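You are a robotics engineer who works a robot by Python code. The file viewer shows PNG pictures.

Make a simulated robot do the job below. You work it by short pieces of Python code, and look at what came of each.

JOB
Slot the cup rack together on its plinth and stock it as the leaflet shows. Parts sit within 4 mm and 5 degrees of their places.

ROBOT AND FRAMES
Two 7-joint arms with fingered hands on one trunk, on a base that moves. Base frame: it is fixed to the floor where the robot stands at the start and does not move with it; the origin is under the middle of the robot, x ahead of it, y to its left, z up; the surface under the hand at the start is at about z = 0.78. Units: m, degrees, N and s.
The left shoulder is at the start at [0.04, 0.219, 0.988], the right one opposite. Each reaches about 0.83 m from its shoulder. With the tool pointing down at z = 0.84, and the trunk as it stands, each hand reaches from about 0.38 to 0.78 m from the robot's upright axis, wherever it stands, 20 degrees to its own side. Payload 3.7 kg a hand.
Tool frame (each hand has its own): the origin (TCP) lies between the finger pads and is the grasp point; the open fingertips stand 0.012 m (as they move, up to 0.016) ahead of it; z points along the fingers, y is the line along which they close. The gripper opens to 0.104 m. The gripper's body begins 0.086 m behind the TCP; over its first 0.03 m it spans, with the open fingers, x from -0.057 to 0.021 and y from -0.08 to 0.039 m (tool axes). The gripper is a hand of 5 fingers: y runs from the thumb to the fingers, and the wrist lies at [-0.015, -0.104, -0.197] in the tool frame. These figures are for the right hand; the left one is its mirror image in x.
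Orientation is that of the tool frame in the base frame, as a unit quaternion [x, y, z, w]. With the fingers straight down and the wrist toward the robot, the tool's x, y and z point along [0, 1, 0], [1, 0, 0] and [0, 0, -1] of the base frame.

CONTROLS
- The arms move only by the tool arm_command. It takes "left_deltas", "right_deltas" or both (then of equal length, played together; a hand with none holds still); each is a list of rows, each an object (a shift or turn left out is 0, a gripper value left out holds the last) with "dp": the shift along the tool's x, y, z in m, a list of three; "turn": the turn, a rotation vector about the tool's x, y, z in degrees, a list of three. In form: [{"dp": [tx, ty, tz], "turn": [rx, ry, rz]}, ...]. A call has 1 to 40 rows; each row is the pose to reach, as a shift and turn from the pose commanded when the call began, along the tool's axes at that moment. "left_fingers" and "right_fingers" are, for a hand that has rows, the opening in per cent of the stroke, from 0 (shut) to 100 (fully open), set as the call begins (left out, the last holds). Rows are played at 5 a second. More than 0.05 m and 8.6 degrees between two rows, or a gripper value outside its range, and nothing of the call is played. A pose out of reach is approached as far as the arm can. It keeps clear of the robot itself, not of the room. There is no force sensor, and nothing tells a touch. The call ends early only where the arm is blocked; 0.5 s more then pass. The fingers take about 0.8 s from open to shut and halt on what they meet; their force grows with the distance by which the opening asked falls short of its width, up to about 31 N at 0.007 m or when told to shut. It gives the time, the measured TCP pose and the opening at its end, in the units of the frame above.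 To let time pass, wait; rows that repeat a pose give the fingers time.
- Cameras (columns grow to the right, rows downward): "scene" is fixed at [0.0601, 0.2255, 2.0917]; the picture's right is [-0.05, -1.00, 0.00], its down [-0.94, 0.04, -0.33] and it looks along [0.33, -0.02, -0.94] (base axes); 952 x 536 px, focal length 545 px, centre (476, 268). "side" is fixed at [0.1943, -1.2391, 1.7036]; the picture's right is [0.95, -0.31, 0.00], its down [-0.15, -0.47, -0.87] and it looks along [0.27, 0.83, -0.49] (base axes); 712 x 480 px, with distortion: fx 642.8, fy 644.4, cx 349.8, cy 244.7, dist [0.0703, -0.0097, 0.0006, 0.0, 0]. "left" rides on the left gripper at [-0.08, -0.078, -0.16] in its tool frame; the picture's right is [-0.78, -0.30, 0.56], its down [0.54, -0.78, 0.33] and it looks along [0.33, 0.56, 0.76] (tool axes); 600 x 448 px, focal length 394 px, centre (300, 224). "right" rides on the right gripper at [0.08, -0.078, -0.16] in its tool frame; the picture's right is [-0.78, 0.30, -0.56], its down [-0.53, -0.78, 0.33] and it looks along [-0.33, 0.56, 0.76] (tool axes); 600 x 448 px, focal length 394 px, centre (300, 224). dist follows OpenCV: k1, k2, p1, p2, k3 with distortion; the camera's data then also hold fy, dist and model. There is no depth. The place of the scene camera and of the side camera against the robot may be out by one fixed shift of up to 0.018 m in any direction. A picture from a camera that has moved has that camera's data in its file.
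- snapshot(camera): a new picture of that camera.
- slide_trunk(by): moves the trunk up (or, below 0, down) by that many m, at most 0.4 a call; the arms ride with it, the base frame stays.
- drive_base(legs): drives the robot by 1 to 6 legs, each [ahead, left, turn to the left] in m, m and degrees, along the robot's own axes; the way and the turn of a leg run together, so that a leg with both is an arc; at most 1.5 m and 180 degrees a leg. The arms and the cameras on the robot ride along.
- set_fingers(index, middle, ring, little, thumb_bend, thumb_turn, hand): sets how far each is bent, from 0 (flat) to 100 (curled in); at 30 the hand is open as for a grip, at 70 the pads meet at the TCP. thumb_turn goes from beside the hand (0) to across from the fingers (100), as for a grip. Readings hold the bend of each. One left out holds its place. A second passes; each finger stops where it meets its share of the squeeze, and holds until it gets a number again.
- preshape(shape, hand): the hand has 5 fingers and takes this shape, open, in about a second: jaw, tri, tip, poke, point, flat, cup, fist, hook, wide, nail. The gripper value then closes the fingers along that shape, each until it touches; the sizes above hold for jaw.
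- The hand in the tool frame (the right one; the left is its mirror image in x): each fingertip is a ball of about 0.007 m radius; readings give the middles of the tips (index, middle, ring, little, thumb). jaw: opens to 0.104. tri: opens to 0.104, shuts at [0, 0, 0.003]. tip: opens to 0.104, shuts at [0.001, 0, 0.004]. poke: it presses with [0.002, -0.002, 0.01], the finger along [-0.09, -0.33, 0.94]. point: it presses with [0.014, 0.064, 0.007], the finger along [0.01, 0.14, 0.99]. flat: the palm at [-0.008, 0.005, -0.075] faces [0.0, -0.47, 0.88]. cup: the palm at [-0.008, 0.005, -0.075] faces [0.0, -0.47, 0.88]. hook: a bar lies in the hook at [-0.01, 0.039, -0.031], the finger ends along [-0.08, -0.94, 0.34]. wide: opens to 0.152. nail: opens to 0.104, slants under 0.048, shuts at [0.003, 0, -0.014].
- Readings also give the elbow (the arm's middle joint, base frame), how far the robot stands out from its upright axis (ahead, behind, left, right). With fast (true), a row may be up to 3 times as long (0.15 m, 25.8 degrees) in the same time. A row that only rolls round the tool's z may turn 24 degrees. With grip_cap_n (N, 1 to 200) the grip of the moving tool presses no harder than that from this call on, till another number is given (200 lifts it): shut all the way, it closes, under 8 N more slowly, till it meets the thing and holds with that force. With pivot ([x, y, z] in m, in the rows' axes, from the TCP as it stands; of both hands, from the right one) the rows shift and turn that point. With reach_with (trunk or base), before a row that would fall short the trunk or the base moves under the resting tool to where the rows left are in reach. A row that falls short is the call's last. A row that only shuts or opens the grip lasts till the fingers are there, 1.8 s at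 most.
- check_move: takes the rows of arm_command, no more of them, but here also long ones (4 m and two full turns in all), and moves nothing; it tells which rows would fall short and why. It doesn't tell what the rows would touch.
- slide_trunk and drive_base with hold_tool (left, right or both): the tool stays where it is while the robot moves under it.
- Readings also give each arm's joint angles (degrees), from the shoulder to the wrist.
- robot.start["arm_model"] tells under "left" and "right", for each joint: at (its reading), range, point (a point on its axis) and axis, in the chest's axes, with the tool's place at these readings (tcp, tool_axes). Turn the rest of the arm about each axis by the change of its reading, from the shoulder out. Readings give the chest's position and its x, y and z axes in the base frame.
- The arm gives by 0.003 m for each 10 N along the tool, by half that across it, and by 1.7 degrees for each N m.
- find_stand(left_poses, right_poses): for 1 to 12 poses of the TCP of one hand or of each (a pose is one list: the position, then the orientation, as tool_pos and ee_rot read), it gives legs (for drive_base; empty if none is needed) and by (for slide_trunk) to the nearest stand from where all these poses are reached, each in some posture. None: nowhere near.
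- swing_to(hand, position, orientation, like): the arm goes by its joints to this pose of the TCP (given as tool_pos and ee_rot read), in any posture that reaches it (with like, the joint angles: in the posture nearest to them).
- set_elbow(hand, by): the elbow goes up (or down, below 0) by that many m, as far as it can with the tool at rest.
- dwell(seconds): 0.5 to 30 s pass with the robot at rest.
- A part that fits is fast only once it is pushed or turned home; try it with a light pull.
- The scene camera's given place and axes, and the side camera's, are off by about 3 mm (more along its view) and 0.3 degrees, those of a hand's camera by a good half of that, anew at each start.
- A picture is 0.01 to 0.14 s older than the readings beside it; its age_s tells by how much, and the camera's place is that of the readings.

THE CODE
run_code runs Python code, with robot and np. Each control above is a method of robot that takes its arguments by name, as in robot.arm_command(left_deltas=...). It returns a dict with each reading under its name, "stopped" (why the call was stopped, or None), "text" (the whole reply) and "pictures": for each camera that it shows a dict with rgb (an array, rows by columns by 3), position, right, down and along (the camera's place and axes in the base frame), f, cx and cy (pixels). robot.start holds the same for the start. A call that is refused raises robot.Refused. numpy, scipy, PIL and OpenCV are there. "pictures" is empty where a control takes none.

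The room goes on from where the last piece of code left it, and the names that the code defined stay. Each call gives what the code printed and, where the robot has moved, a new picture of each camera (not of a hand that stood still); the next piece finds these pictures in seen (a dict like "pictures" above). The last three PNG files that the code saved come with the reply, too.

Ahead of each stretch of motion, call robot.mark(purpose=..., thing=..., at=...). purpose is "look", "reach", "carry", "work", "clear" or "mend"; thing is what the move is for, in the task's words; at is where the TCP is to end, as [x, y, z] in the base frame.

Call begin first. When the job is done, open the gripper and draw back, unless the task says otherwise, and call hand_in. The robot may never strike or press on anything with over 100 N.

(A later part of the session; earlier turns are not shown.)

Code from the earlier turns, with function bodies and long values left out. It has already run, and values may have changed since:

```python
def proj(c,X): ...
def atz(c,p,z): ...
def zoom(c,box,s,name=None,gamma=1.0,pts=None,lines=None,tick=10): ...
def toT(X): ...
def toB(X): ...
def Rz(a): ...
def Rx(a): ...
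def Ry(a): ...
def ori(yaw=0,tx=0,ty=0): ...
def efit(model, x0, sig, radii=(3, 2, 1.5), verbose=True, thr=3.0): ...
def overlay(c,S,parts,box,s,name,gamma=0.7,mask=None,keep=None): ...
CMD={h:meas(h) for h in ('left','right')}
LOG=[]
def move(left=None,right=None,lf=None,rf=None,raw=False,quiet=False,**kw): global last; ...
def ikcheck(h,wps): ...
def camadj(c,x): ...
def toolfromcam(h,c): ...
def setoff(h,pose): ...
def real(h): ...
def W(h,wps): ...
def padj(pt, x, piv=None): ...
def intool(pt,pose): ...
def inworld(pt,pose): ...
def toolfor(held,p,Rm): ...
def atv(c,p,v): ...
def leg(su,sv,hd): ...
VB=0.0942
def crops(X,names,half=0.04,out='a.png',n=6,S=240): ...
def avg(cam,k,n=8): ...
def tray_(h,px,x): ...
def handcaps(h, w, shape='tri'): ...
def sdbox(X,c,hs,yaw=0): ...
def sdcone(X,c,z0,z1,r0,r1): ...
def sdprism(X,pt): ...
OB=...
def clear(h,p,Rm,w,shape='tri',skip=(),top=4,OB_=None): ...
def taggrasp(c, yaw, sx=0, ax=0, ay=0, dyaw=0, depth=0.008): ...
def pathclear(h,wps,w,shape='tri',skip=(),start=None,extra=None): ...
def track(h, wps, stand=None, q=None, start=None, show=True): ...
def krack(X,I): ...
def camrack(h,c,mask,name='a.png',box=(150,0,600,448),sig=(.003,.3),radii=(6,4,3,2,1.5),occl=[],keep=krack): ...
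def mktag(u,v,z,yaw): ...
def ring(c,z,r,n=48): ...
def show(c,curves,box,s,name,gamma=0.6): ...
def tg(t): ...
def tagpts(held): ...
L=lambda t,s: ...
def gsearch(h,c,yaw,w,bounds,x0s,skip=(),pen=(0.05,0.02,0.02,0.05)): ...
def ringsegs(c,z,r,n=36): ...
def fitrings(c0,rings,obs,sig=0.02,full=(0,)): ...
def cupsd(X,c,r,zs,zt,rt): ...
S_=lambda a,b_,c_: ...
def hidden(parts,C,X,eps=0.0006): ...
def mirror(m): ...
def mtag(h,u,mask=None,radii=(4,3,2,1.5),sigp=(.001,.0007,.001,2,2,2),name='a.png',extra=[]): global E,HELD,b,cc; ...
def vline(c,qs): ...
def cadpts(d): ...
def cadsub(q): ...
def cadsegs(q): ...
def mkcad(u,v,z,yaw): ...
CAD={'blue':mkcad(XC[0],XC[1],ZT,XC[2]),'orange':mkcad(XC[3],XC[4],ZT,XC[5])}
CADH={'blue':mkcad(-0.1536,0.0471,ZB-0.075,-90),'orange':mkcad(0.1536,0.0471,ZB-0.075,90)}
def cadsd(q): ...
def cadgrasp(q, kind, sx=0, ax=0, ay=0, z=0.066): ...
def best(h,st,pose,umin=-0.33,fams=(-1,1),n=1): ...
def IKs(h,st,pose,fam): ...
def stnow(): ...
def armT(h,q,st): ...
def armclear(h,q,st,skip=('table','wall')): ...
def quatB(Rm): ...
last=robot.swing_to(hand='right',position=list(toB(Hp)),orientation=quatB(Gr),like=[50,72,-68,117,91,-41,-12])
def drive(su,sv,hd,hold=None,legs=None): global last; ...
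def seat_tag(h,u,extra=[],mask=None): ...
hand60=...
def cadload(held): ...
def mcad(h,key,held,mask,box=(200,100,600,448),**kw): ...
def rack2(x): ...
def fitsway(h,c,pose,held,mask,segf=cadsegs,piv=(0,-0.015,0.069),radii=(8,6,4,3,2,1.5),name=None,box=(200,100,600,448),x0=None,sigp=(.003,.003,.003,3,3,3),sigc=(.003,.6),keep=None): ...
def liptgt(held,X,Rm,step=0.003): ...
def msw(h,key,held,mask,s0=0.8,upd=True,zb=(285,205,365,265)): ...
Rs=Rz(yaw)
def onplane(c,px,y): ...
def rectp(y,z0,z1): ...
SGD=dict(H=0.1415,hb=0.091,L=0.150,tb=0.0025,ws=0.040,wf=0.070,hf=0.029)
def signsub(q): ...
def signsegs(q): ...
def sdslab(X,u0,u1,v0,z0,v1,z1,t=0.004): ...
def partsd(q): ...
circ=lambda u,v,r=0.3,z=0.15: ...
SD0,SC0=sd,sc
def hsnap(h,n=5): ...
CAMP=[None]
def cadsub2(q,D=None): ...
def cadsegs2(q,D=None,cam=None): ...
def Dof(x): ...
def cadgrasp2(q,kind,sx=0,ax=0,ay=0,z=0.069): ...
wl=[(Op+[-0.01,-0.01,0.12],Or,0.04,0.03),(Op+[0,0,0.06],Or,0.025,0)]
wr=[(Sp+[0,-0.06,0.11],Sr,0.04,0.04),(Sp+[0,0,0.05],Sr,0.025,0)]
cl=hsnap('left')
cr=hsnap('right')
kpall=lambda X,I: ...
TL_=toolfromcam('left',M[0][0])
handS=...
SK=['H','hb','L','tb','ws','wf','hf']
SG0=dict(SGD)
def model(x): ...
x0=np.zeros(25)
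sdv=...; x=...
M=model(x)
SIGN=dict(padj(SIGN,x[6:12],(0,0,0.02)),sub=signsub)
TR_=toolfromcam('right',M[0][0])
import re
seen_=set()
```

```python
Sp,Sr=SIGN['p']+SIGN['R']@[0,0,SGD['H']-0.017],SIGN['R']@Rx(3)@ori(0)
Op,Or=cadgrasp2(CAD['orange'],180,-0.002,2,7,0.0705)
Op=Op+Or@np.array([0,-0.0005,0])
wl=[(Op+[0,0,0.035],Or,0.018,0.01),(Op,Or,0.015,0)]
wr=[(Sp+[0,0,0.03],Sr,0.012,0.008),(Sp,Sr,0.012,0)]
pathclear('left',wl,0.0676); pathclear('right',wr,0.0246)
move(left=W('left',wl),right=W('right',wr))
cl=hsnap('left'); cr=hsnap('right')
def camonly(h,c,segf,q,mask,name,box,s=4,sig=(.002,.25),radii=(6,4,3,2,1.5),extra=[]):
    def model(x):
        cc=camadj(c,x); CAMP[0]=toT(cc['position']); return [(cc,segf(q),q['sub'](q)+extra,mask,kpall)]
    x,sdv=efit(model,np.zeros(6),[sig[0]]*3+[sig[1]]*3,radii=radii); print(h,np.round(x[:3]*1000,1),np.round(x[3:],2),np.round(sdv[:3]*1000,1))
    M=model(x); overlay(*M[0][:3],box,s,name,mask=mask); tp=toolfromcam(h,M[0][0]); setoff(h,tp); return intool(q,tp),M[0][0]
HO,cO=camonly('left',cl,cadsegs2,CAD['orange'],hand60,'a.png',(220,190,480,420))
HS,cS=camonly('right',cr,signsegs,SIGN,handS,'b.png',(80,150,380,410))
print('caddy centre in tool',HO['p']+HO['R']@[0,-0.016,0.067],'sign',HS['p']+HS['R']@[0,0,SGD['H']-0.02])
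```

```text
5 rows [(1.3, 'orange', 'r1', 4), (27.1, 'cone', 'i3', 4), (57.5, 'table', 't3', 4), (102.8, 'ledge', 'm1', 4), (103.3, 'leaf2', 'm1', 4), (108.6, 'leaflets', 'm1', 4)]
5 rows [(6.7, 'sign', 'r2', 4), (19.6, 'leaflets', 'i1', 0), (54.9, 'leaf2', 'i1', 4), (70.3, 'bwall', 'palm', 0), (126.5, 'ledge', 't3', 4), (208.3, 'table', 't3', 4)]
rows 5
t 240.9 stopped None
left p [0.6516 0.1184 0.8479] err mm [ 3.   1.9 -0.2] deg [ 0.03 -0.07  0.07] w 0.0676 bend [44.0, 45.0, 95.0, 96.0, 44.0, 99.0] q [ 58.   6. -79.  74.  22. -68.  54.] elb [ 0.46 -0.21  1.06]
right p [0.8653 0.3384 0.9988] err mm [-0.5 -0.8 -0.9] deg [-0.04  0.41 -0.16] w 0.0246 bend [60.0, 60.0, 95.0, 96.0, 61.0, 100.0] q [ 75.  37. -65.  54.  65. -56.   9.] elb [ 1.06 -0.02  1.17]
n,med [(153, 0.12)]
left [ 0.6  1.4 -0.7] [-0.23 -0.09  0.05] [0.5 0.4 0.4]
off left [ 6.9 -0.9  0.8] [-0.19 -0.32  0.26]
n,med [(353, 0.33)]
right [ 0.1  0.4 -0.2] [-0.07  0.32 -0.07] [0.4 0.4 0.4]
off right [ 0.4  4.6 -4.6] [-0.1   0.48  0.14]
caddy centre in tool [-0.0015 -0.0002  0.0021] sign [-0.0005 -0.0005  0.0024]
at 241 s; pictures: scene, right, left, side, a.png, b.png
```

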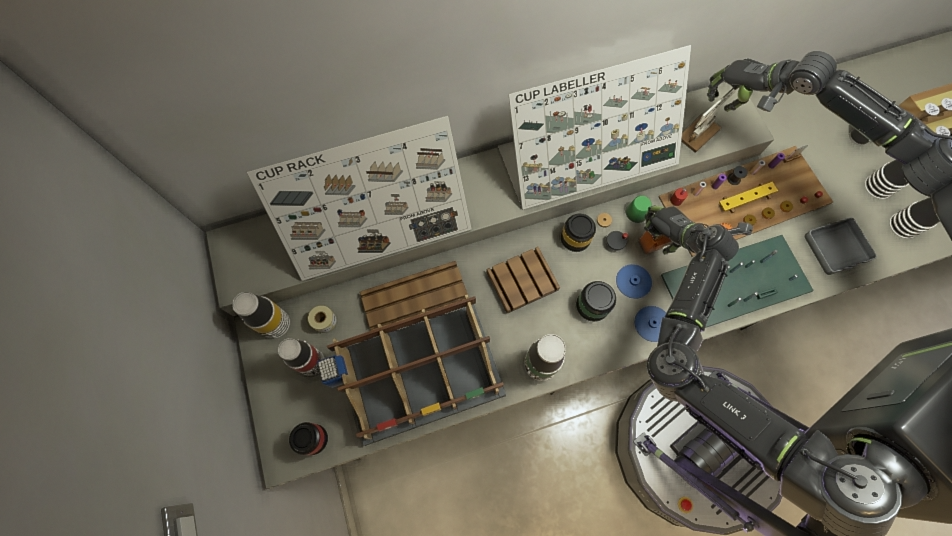

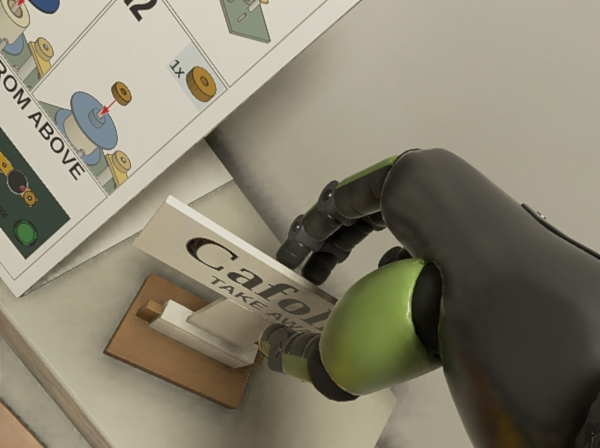

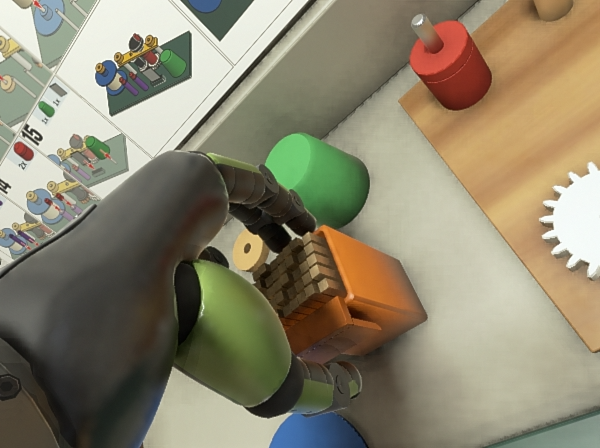

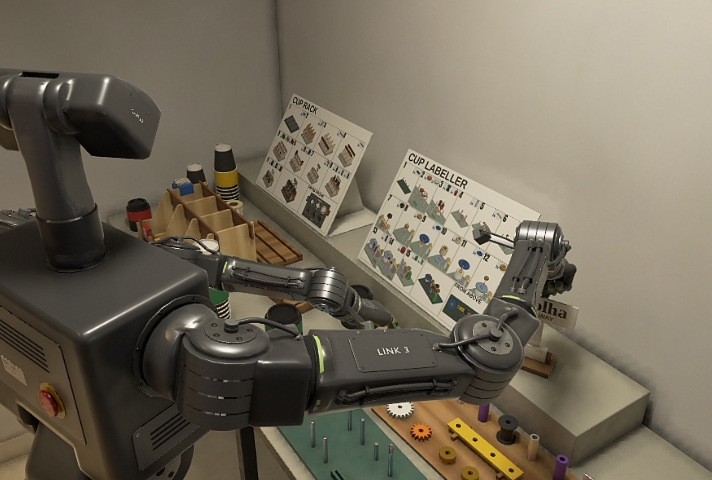

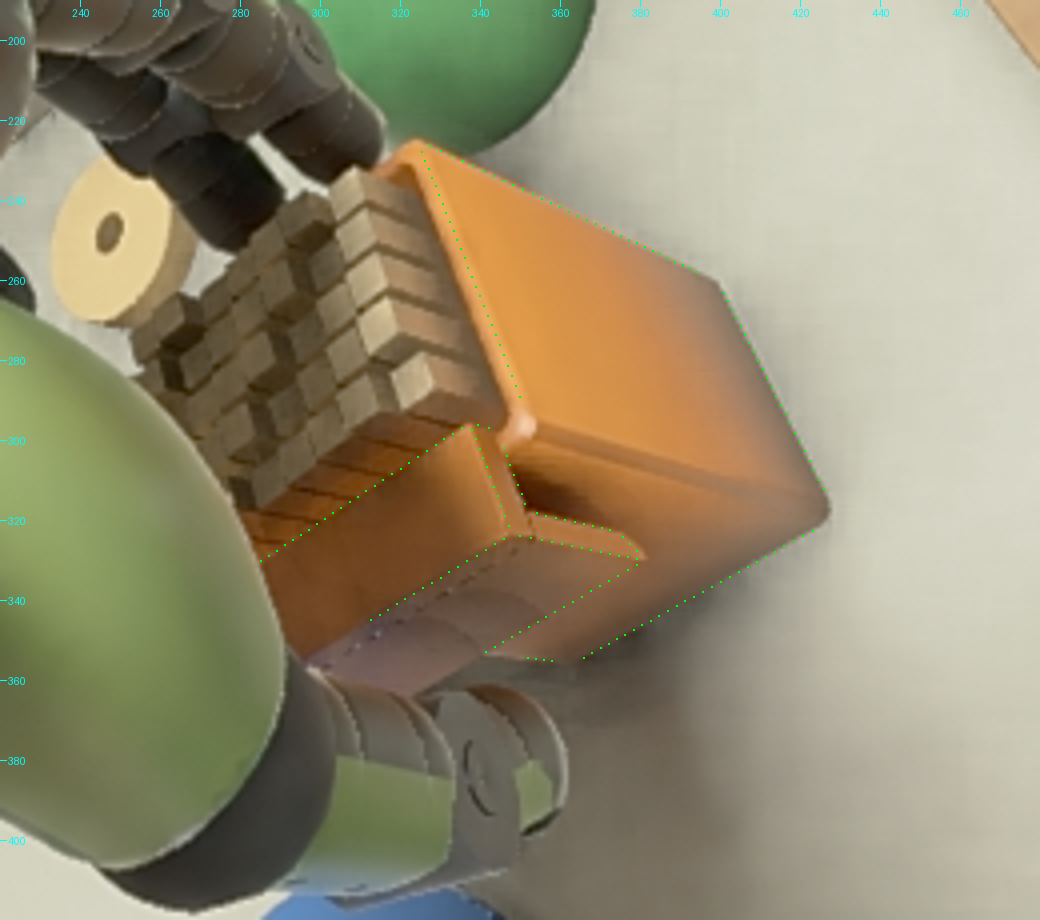

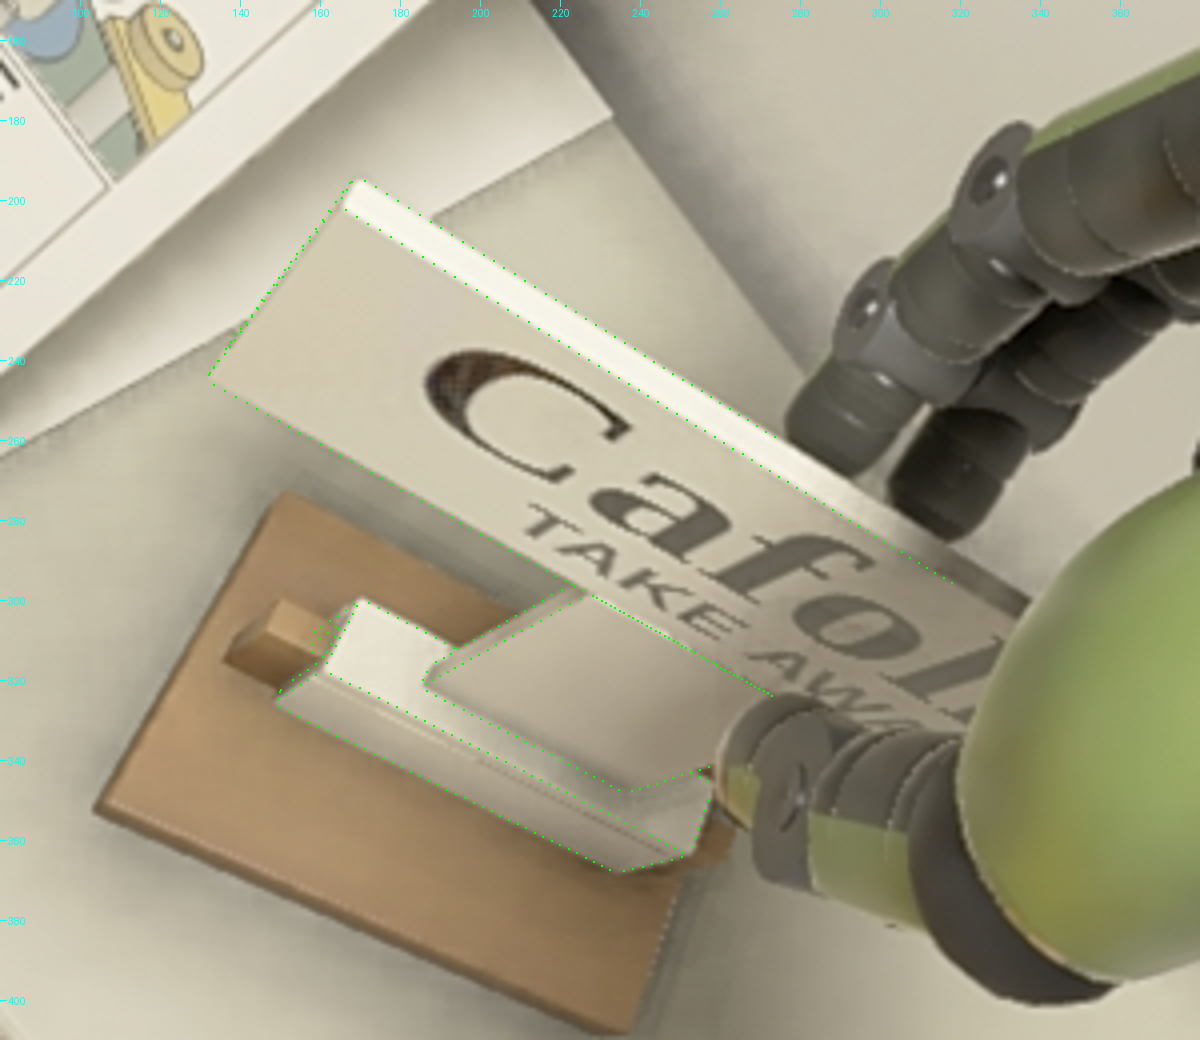

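```python
move(left=[CMD['left']],right=[CMD['right']],lf=0,rf=0,raw=True,grip_cap_n=12)
print(last['left_fingertips'],last['right_fingertips'])
cl=hsnap('left'); cr=hsnap('right')
CAMP[0]=toT(cl['position'])
show(cl,list(cadsegs2(CAD['orange'])),(220,190,480,420),4,'a.png',0.8)
show(cr,list(signsegs(SIGN)),(80,150,380,410),4,'b.png',0.8)
```

```text
rows 1
t 242.2 stopped None
left p [0.6515 0.1184 0.8479] err mm [ 2.9  1.9 -0.2] deg [ 0.03 -0.07  0.07] w 0.0483 bend [53.0, 53.0, 95.0, 96.0, 51.0, 100.0] q [ 58.   6. -79.  74.  22. -68.  54.] elb [ 0.46 -0.21  1.06]
right p [0.8657 0.3384 0.9988] err mm [-0.1 -0.8 -0.9] deg [-0.04  0.41 -0.16] w 0.0 bend [69.0, 69.0, 96.0, 97.0, 70.0, 100.0] q [ 75.  37. -65.  54.  65. -56.   9.] elb [ 1.06 -0.02  1.17]
[[-0.0088, 0.0302, 0.0039], [0.009, 0.0303, 0.0041], [0.0246, -0.007, -0.0558], [0.0362, -0.0091, -0.0617], [0.0006, -0.0334, 0.0032]] [[0.0086, 0.0079, 0.0032], [-0.0087, 0.0085, 0.0036], [-0.0255, -0.007, -0.0562], [-0.0367, -0.0084, -0.0627], [-0.0005, -0.0071, 0.0029]]
at 242 s; pictures: scene, right, left, side, a.png, b.png
```

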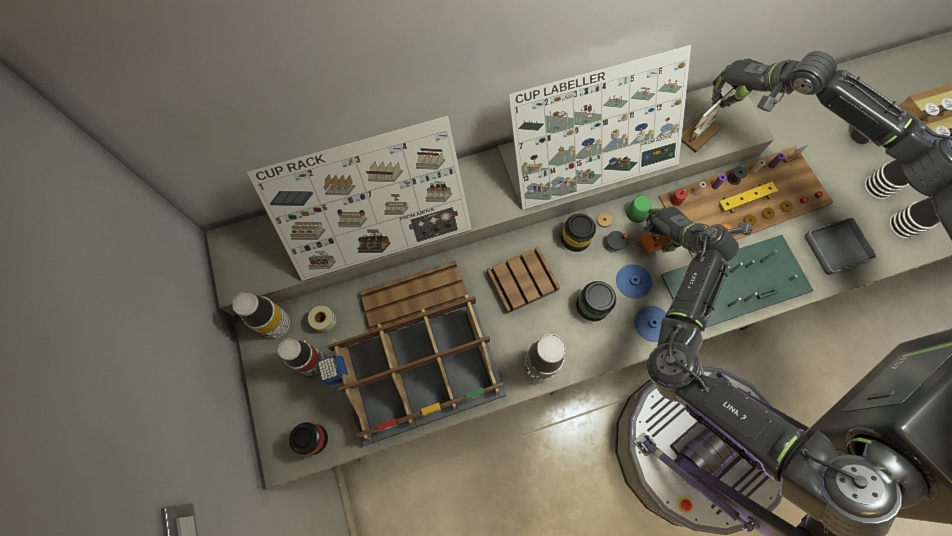

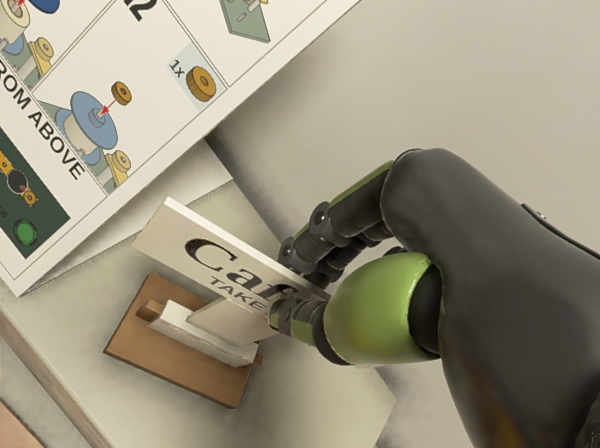

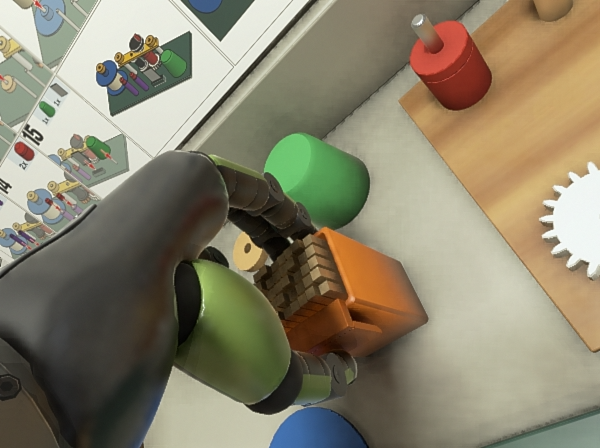

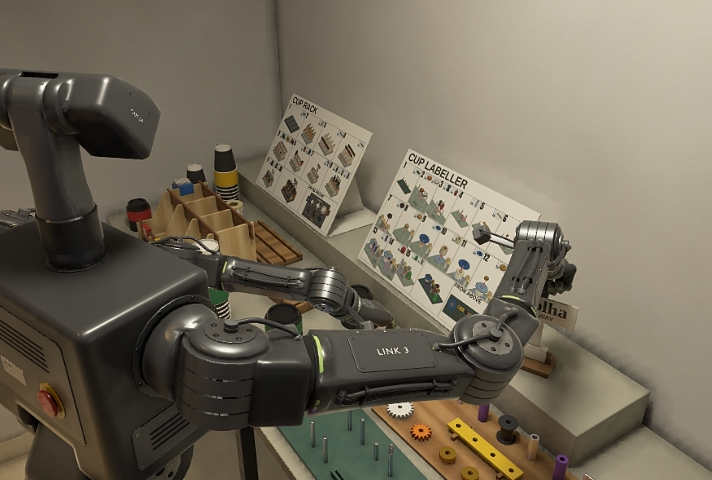

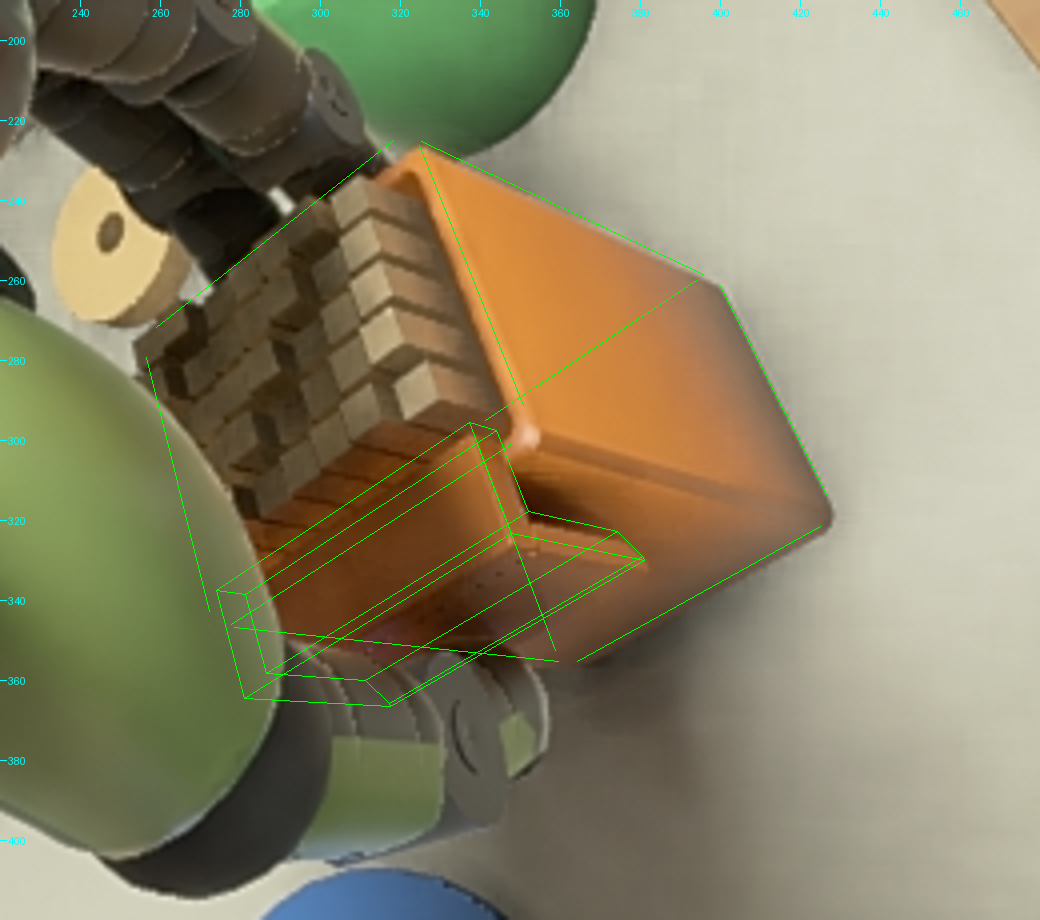

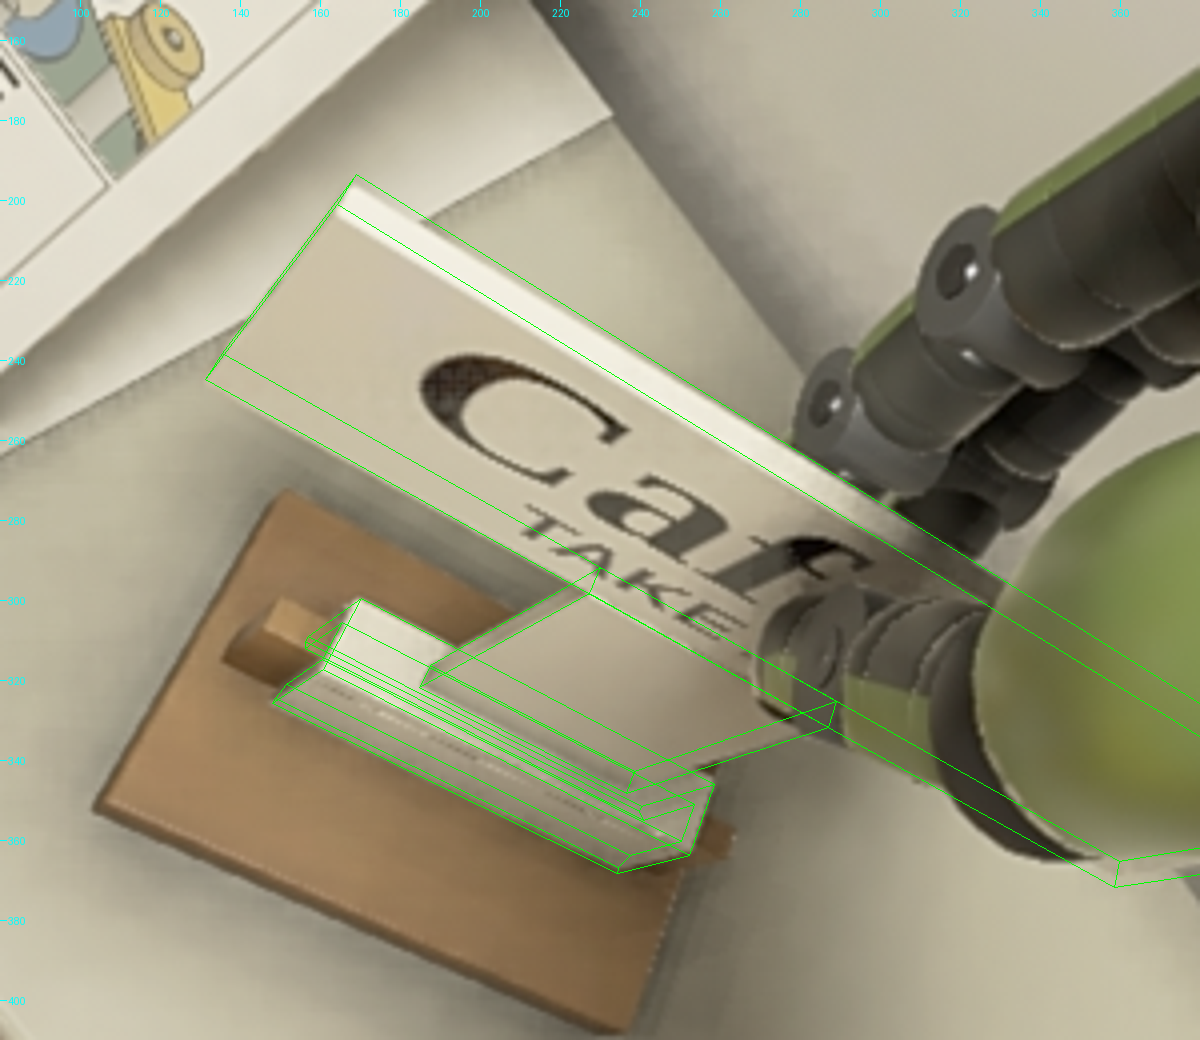

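```python
def fitheld(h,c,segf,held,mask,piv,name=None,box=(80,150,380,410),s=4,sig=(.002,.002,.002,2,2,2),radii=(6,4,3,2,1.5),x0=None,extra=[]):
    q0=inworld(held,toolfromcam(h,c)); CAMP[0]=toT(c['position'])
    def model(x):
        q=dict(padj(q0,x,piv),sub=q0['sub']); return [(c,segf(q),q['sub'](q)+extra,mask,kpall)]
    x,sdv=efit(model,np.zeros(6) if x0 is None else x0,list(sig),radii=radii); print(h,'slip',np.round(x[:3]*1000,1),np.round(x[3:],2),'sd',np.round(sdv[:3]*1000,1),np.round(sdv[3:],2))
    q=dict(padj(q0,x,piv),sub=q0['sub'])
    if name: overlay(*model(x)[0][:3],box,s,name,mask=mask)
    return intool(q,toolfromcam(h,c)),q
handSg=[[(600,448),(600,245),(445,143),(395,147),(318,198),(288,232),(275,250),(276,258),(330,295),(320,297),(280,294),(264,308),(266,330),(285,340),(312,350),(345,370),(440,362),(460,448)]]
handO=[[(0,448),(0,255),(165,146),(210,148),(275,172),(312,212),(320,228),(262,262),(258,285),(292,345),(335,348),(360,362),(358,380),(346,398),(300,408),(262,418),(175,372),(140,448)]]
HO,_=fitheld('left',cl,cadsegs2,HO,handO,(0,-0.016,0.067))
HS,qs=fitheld('right',cr,signsegs,HS,handSg,(0,0,0.122))
robot.mark(purpose='carry',thing='orange caddy and sign',at=list(map(float,toB(cadgrasp2(CADH['orange'],180,-0.002,2,7,0.0705)[0]))))
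pl,Rl=real('left'); pr,Rr=real('right'); up=qs['R'][:,2]; print(up)
move(left=W('left',[(pl+[0,0,0.02],Rl,0.008,0),(pl+[0,-0.004,0.07],Rl,0.02,0)]),right=W('right',[(pr+up*0.025,Rr,0.006,0),(pr+up*0.045,Rr,0.012,0)]))
cl=hsnap('left'); cr=hsnap('right')
HO,qo=fitheld('left',cl,cadsegs2,HO,handO,(0,-0.016,0.067),'a.png',(220,190,480,420))
HS,qs=fitheld('right',cr,signsegs,HS,handSg,(0,0,0.122),'b.png')
```

```text
n,med [(147, 0.14)]
left slip [-0.3 -0.8 -0.6] [-0.12 -0.03 -0.44] sd [0.3 0.3 0.7] [0.11 0.12 0.2 ]
n,med [(375, 0.23)]
right slip [-0.4  0.4 -1. ] [ 0.07 -0.22  0.64] sd [0.1 0.2 0.4] [0.05 0.11 0.09]
[-0.0059 -0.0088  0.9999]
rows 6
t 243.8 stopped None
left p [0.6508 0.1126 0.9179] err mm [ 2.2  0.1 -0.2] deg [ 0.03 -0.07  0.07] w 0.0446 bend [53.0, 53.0, 100.0, 100.0, 52.0, 100.0] q [ 64.   8. -76.  83.  28. -77.  53.] elb [ 0.44 -0.19  1.09]
right p [0.8665 0.3403 1.0454] err mm [0.9 1.5 0.7] deg [-0.04  0.41 -0.16] w 0.0 bend [69.0, 70.0, 100.0, 100.0, 70.0, 100.0] q [ 79.  38. -64.  55.  65. -61.   9.] elb [ 1.06 -0.02  1.19]
n,med [(159, 0.13)]
left slip [-0.3  0.9 -0.3] [0.29 0.39 0.89] sd [0.3 0.3 0.6] [0.1  0.12 0.19]
n,med [(357, 0.3)]
right slip [0.1 0.9 1.6] [-0.11 -0.07  0.69] sd [0.1 0.2 0.5] [0.06 0.1  0.1 ]
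at 244 s; pictures: scene, right, left, side, a.png, b.png
```

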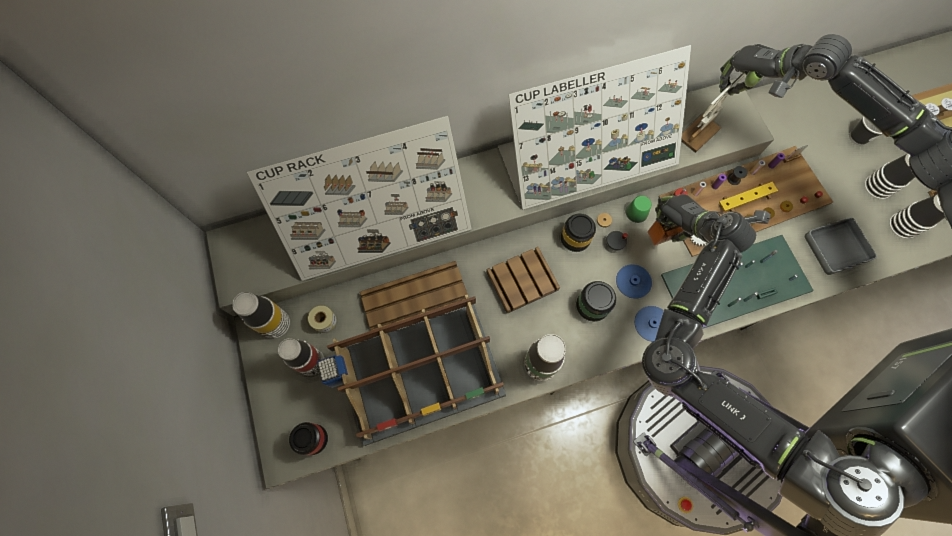

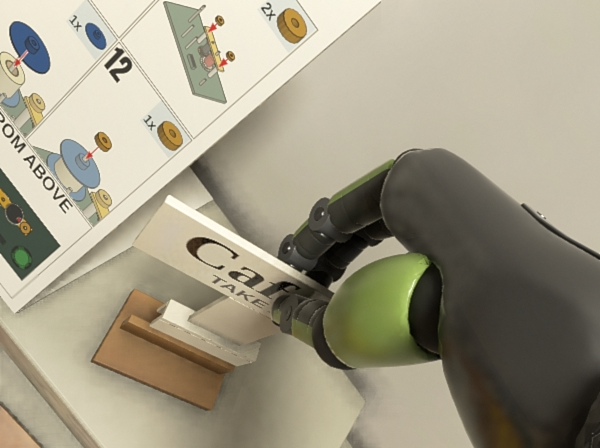

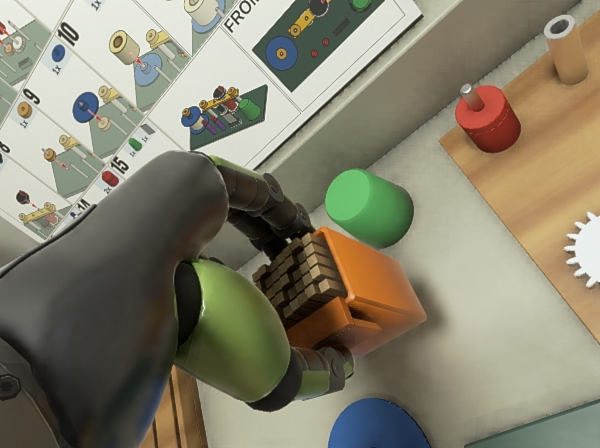

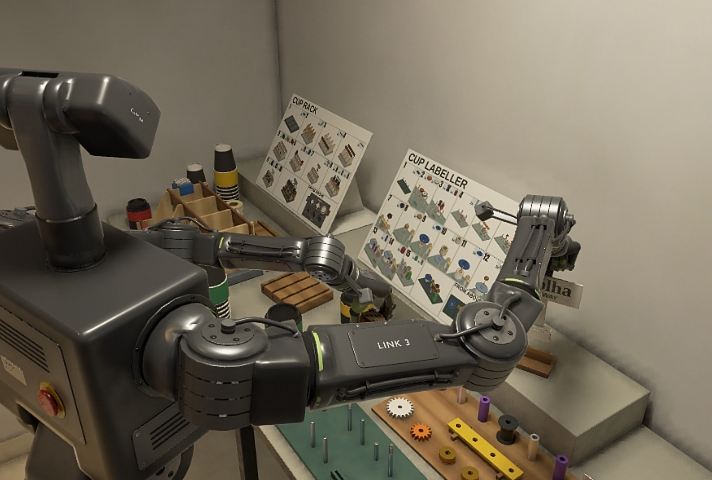

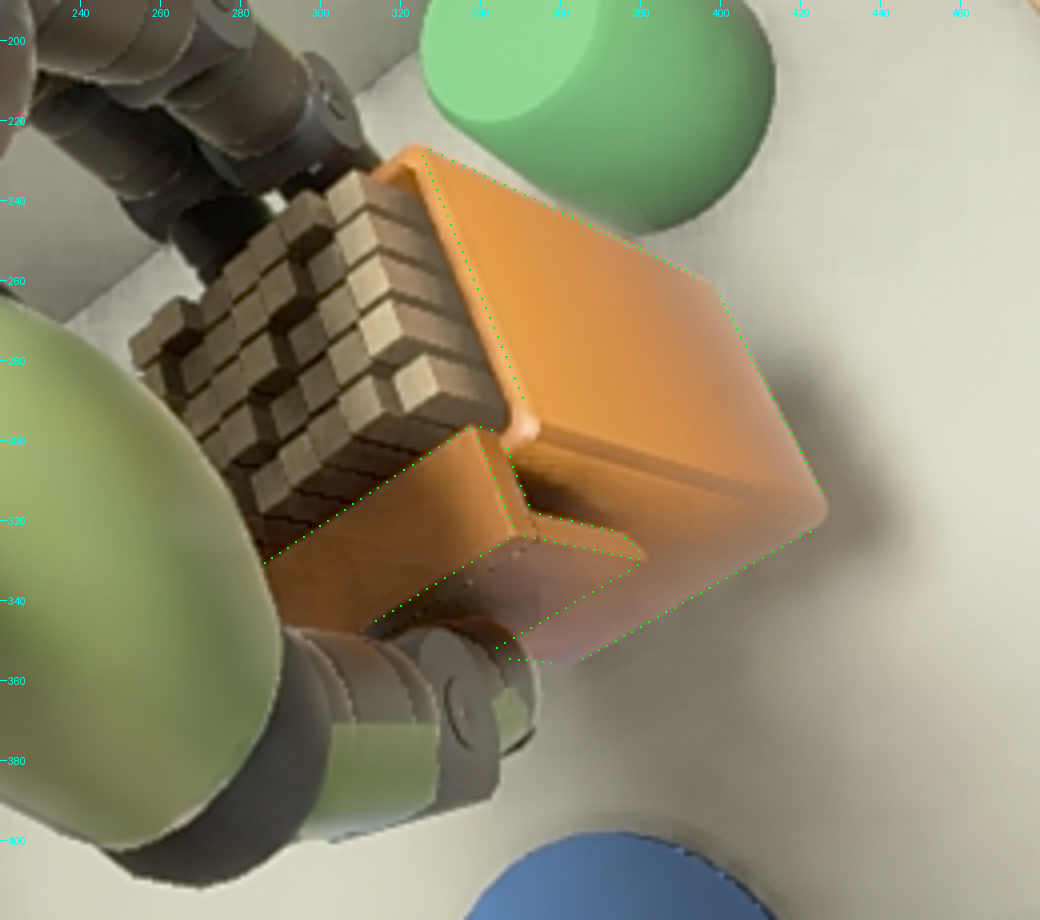

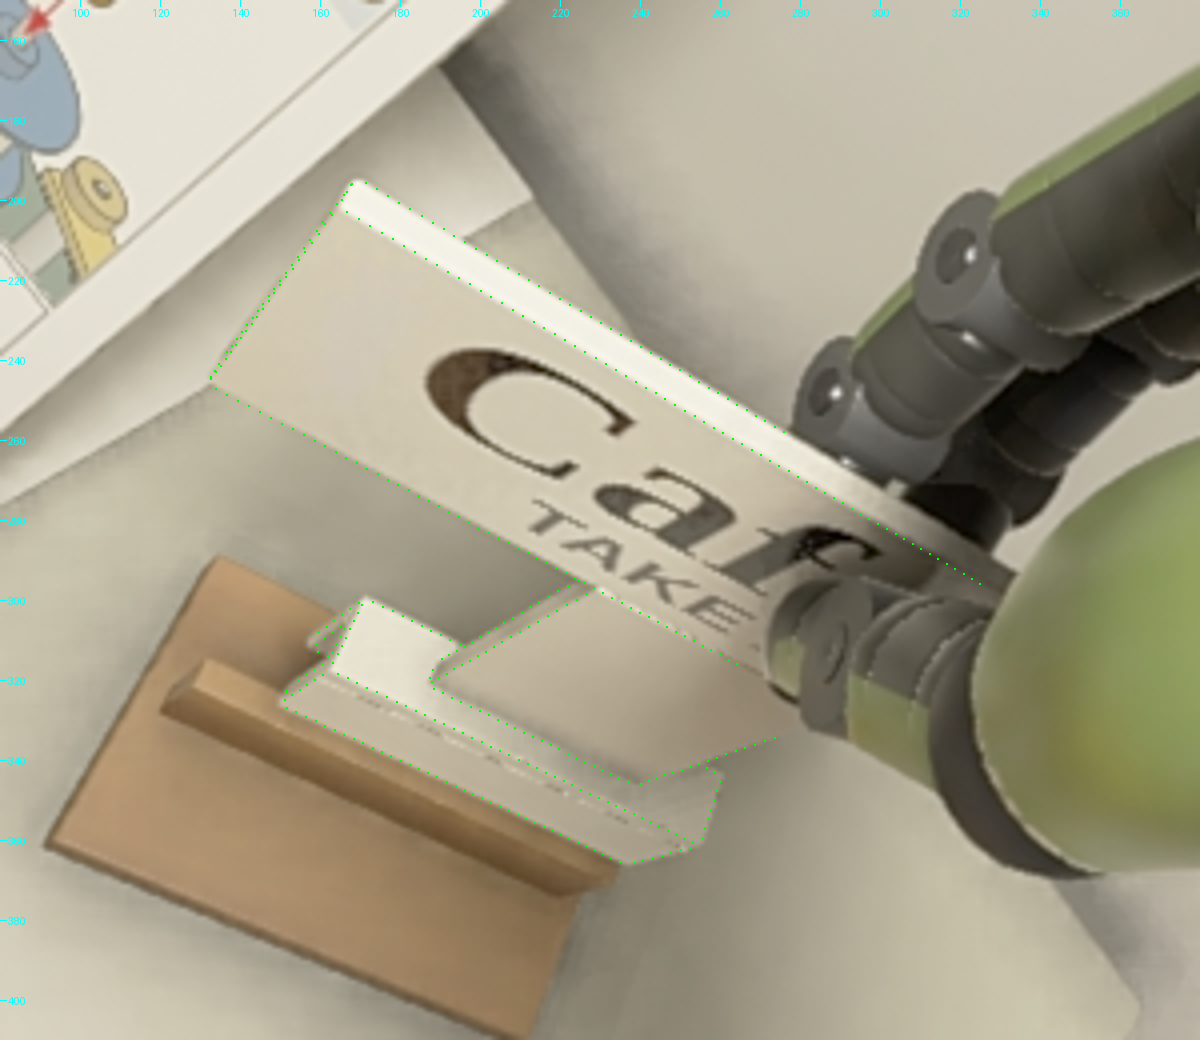

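```python
SC2=avg('scene','sc',12); SD2=avg('side','sd',12)
zoom(SC2,(220,280,360,470),6,'a.png',0.6,tick=10)
zoom(SD2,(110,130,270,280),7,'b.png',0.6,tick=10)
zoom(SD0,(185,275,385,360),6,'c.png',0.6,tick=10)
for st in [(0.2,-0.45,12),(0.16,-0.44,10),(0.12,-0.43,10),(0.12,-0.43,15),(0.16,-0.43,15),(0.2,-0.43,15),(0.2,-0.43,20)]:
    st=st+(0.235,); o=[]
    def m_(h,p,Rm):
        r=best(h,st,(np.array(p),Rm),n=1)[0]; return None if r is None else r[0]
    o.append(m_('left',*cadgrasp2(CADH['orange'],180,-0.002,2,7,0.0705)))
    o.append(m_('right',(0,VB,1.033),Rx(3)@ori(0)))
    o.append(m_('left',(-0.243,0.112,0.935),Rz(0)@Ry(30)@ori(0)))
    o.append(m_('left',(-0.1,0.047,0.96),Rz(-45)@Ry(30)@ori(0)))
    o.append(m_('left',(-0.306,0.234,0.95),Rz(0)@Ry(30)@ori(0)))
    o.append(m_('left',(0,0.047,0.975),Rz(-90)@Ry(30)@ori(0)))
    o.append(m_('left',(0,0.047,1.11),Rz(-90)@Ry(30)@ori(0)))
    o.append(m_('right',(0.273,-0.072,0.96),Rz(45)@Ry(-30)@ori(0)))
    o.append(m_('right',(0.1,0.047,0.985),Rz(60)@Ry(-30)@ori(0)))
    o.append(m_('right',(0.474,0.2,0.86),ori(30)))
    o.append(m_('right',(0,-0.047,0.885),ori(45)))
    print(st,o)
```

```text
(0.2, -0.45, 12, 0.235) [34, 19, 44, 35, None, 46, 40, None, 30, 67, 28]
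(0.16, -0.44, 10, 0.235) [28, 21, 42, 30, 30, 40, 39, None, 30, 64, 33]
(0.12, -0.43, 10, 0.235) [22, 19, 37, 27, 43, 37, 36, None, 23, 62, 31]
(0.12, -0.43, 15, 0.235) [17, 15, 45, 31, 31, 42, 38, None, 18, 67, 28]
(0.16, -0.43, 15, 0.235) [22, 16, 46, 32, 20, 42, 40, None, 24, 70, 34]
(0.2, -0.43, 15, 0.235) [28, 18, 44, 34, None, 44, 40, None, 30, 66, 31]
(0.2, -0.43, 20, 0.235) [21, 14, 48, 38, None, 49, 42, None, 26, 62, 37]
at 244 s; pictures: a.png, b.png, c.png
```

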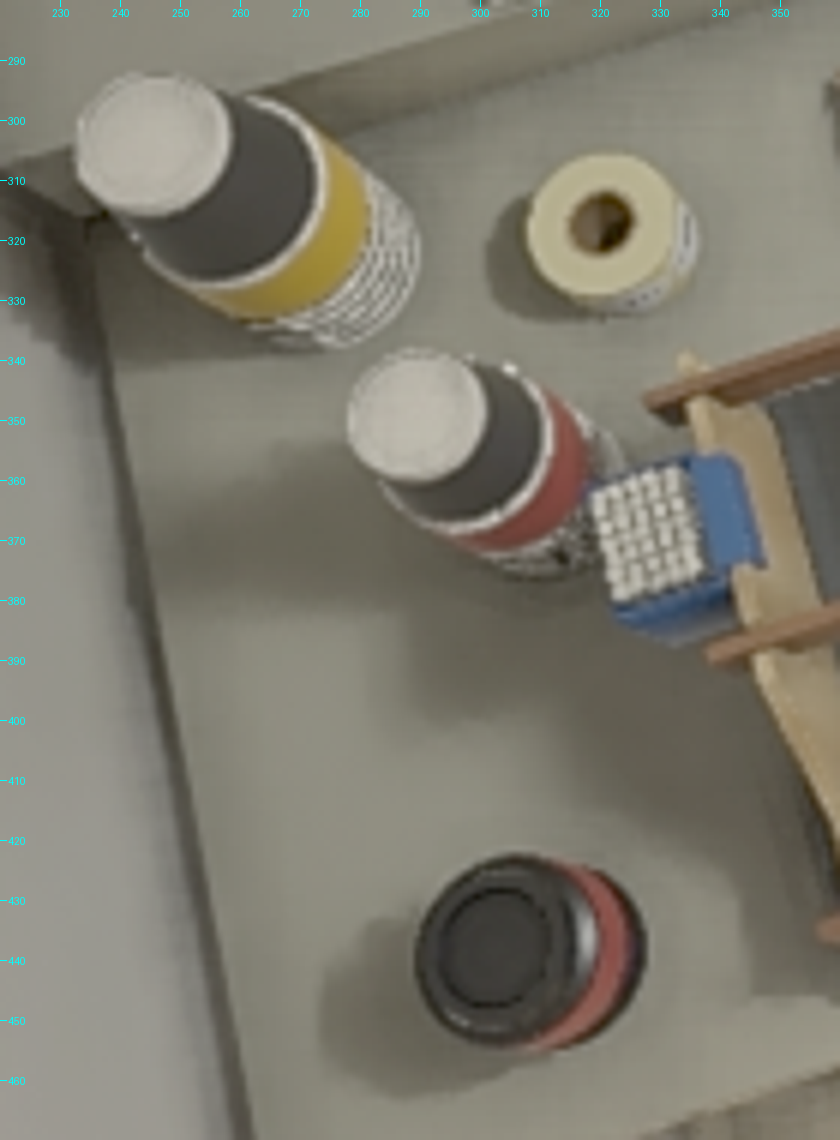

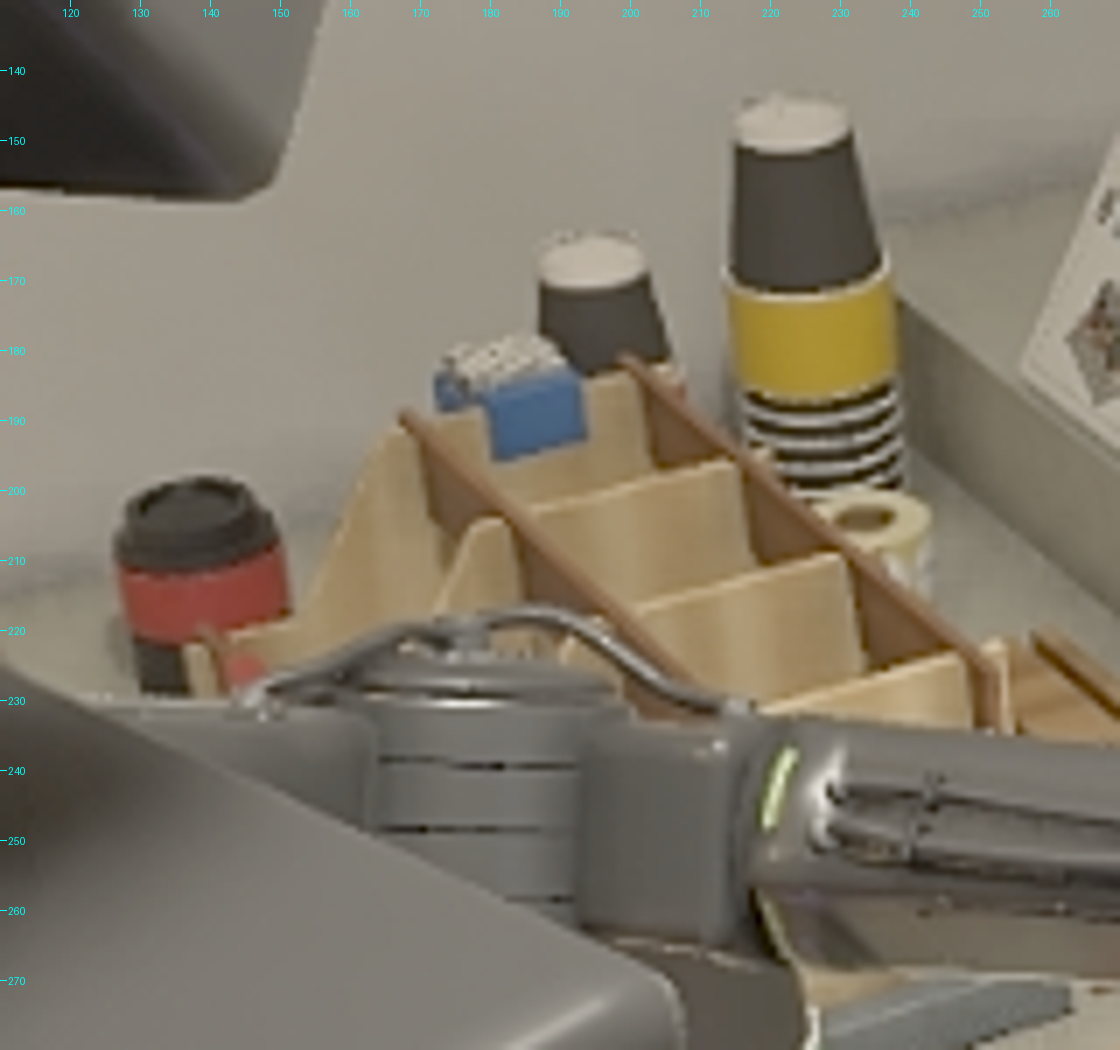

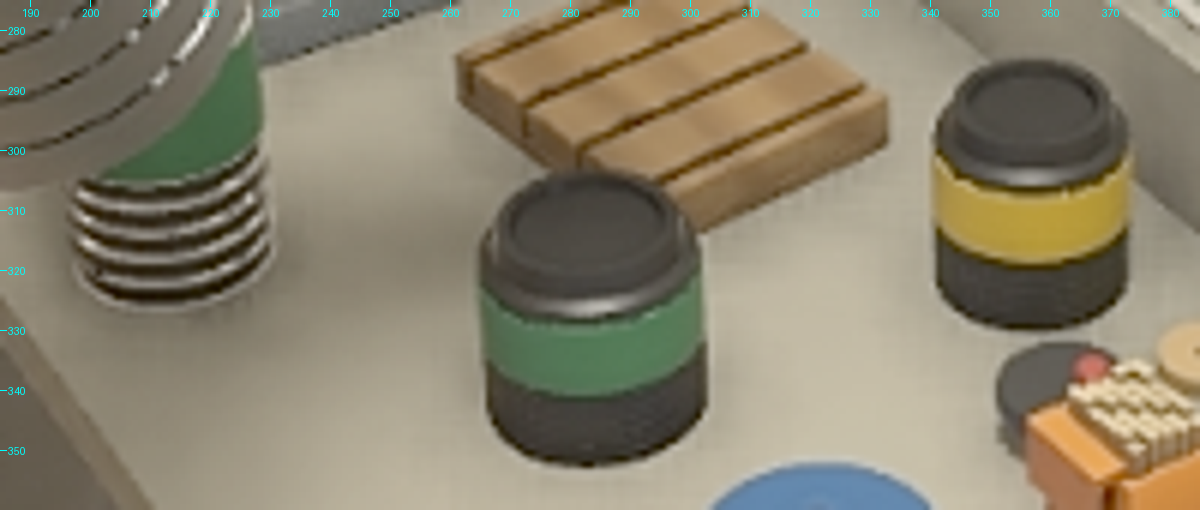

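```python
STN=(0.15,-0.44,10)
def predrive(p,Rm,st=STN):
    s=stnow(); Rr_=Rz(s[2]-st[2]); return np.array([s[0],s[1],0])+Rr_@(np.array(p)-[st[0],st[1],0]),Rr_@Rm
del OB['orange']; del OB['sign']
def cadload2(held): return np.array([[a,b_,c_] for a in (-.025,0,.025) for b_ in (-.042,-.02,0) for c_ in (0,.025,.05,.075)]+[[a,.01,c_] for a in (-.02,.02) for c_ in (.052,.08)])@held['R'].T+held['p']
def signload(held): return np.array([[a,b_,c_] for a in (-.035,0,.035) for b_ in (-.0064,.0064) for c_ in (0,.028)]+[[a,0,c_] for a in np.linspace(-.075,.075,7) for c_ in (.091,.115,.1416)])@held['R'].T+held['p']
tO=toolfor(HO,CADH['orange']['p']+[0.012,0,0.105],CADH['orange']['R'])
a=predrive(*tO); b_=predrive((0.43,0.10,1.12),Rz(12)@Rx(3)@ori(0))
print(a[0],b_[0])
pl,Rl=real('left'); pr,Rr=real('right')
wl=[(pl+[0.01,-0.01,0.06],Rz(-15)@Rl,0.04,0.04),(a[0],a[1],0.04,0)]
wr=[(pr+[0.02,-0.04,0.04],Rr,0.04,0.04),(b_[0],b_[1],0.04,0)]
pathclear('left',wl,0.05,extra=cadload2(HO)); pathclear('right',wr,0.004,extra=signload(HS))
track('left',wl); track('right',wr); ikcheck('left',wl); ikcheck('right',wr)
print(leg(*STN))
# arc of the way back
s=stnow(); L_=leg(*STN); P_=np.array(s[:2],float); hd=s[2]; pts=[]
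for i in range(100):
    hd_=np.radians(hd+L_[2]*(i+.5)/100); P_=P_+(L_[0]*np.array([-np.sin(hd_),np.cos(hd_)])+L_[1]*np.array([-np.cos(hd_),-np.sin(hd_)]))/100; pts.append(P_)
pts=np.array(pts); print(pts[-1],np.linalg.norm(pts-[0.44,-0.11],axis=1).min())
```

```text
[0.7407 0.0557 1.0322] [0.9793 0.1421 1.12  ]
12 rows [(55.6, 'load-cone', '', 0), (75.7, 'load-table', '', 0), (91.8, 'cone', 'i3', 0), (132.8, 'load-yellid', '', 0), (134.2, 'table', 't3', 0), (137.5, 'leaf2', 'm2', 0)]
8 rows [(20.4, 'load-leaflets', '', 0), (35.7, 'leaflets', 'i1', 0), (54.9, 'load-leaf2', '', 0), (65.1, 'load-ledge', '', 0), (72.5, 'leaf2', 'i1', 0), (82.1, 'bwall', 'palm', 0)]
left q [ 75.   8. -68.  78.  89. -71. -39.] err 0.0002 margin 31 elbow [ 0.44 -0.18  1.16] min u 0.412 min z 1.101
right q [ 76.  77. -57. 111.  73. -74.  31.] err 0.0 margin 33 elbow [ 1.24 -0.15  1.22] min u 1.068 min z 1.189
left 12 every row is in reach
right 8 every row is in reach
[0.1442455589737304, 0.6114798004614732, -8.05]
[ 0.15 -0.44] 0.33715672251572754
at 244 s; pictures: scene, side
```

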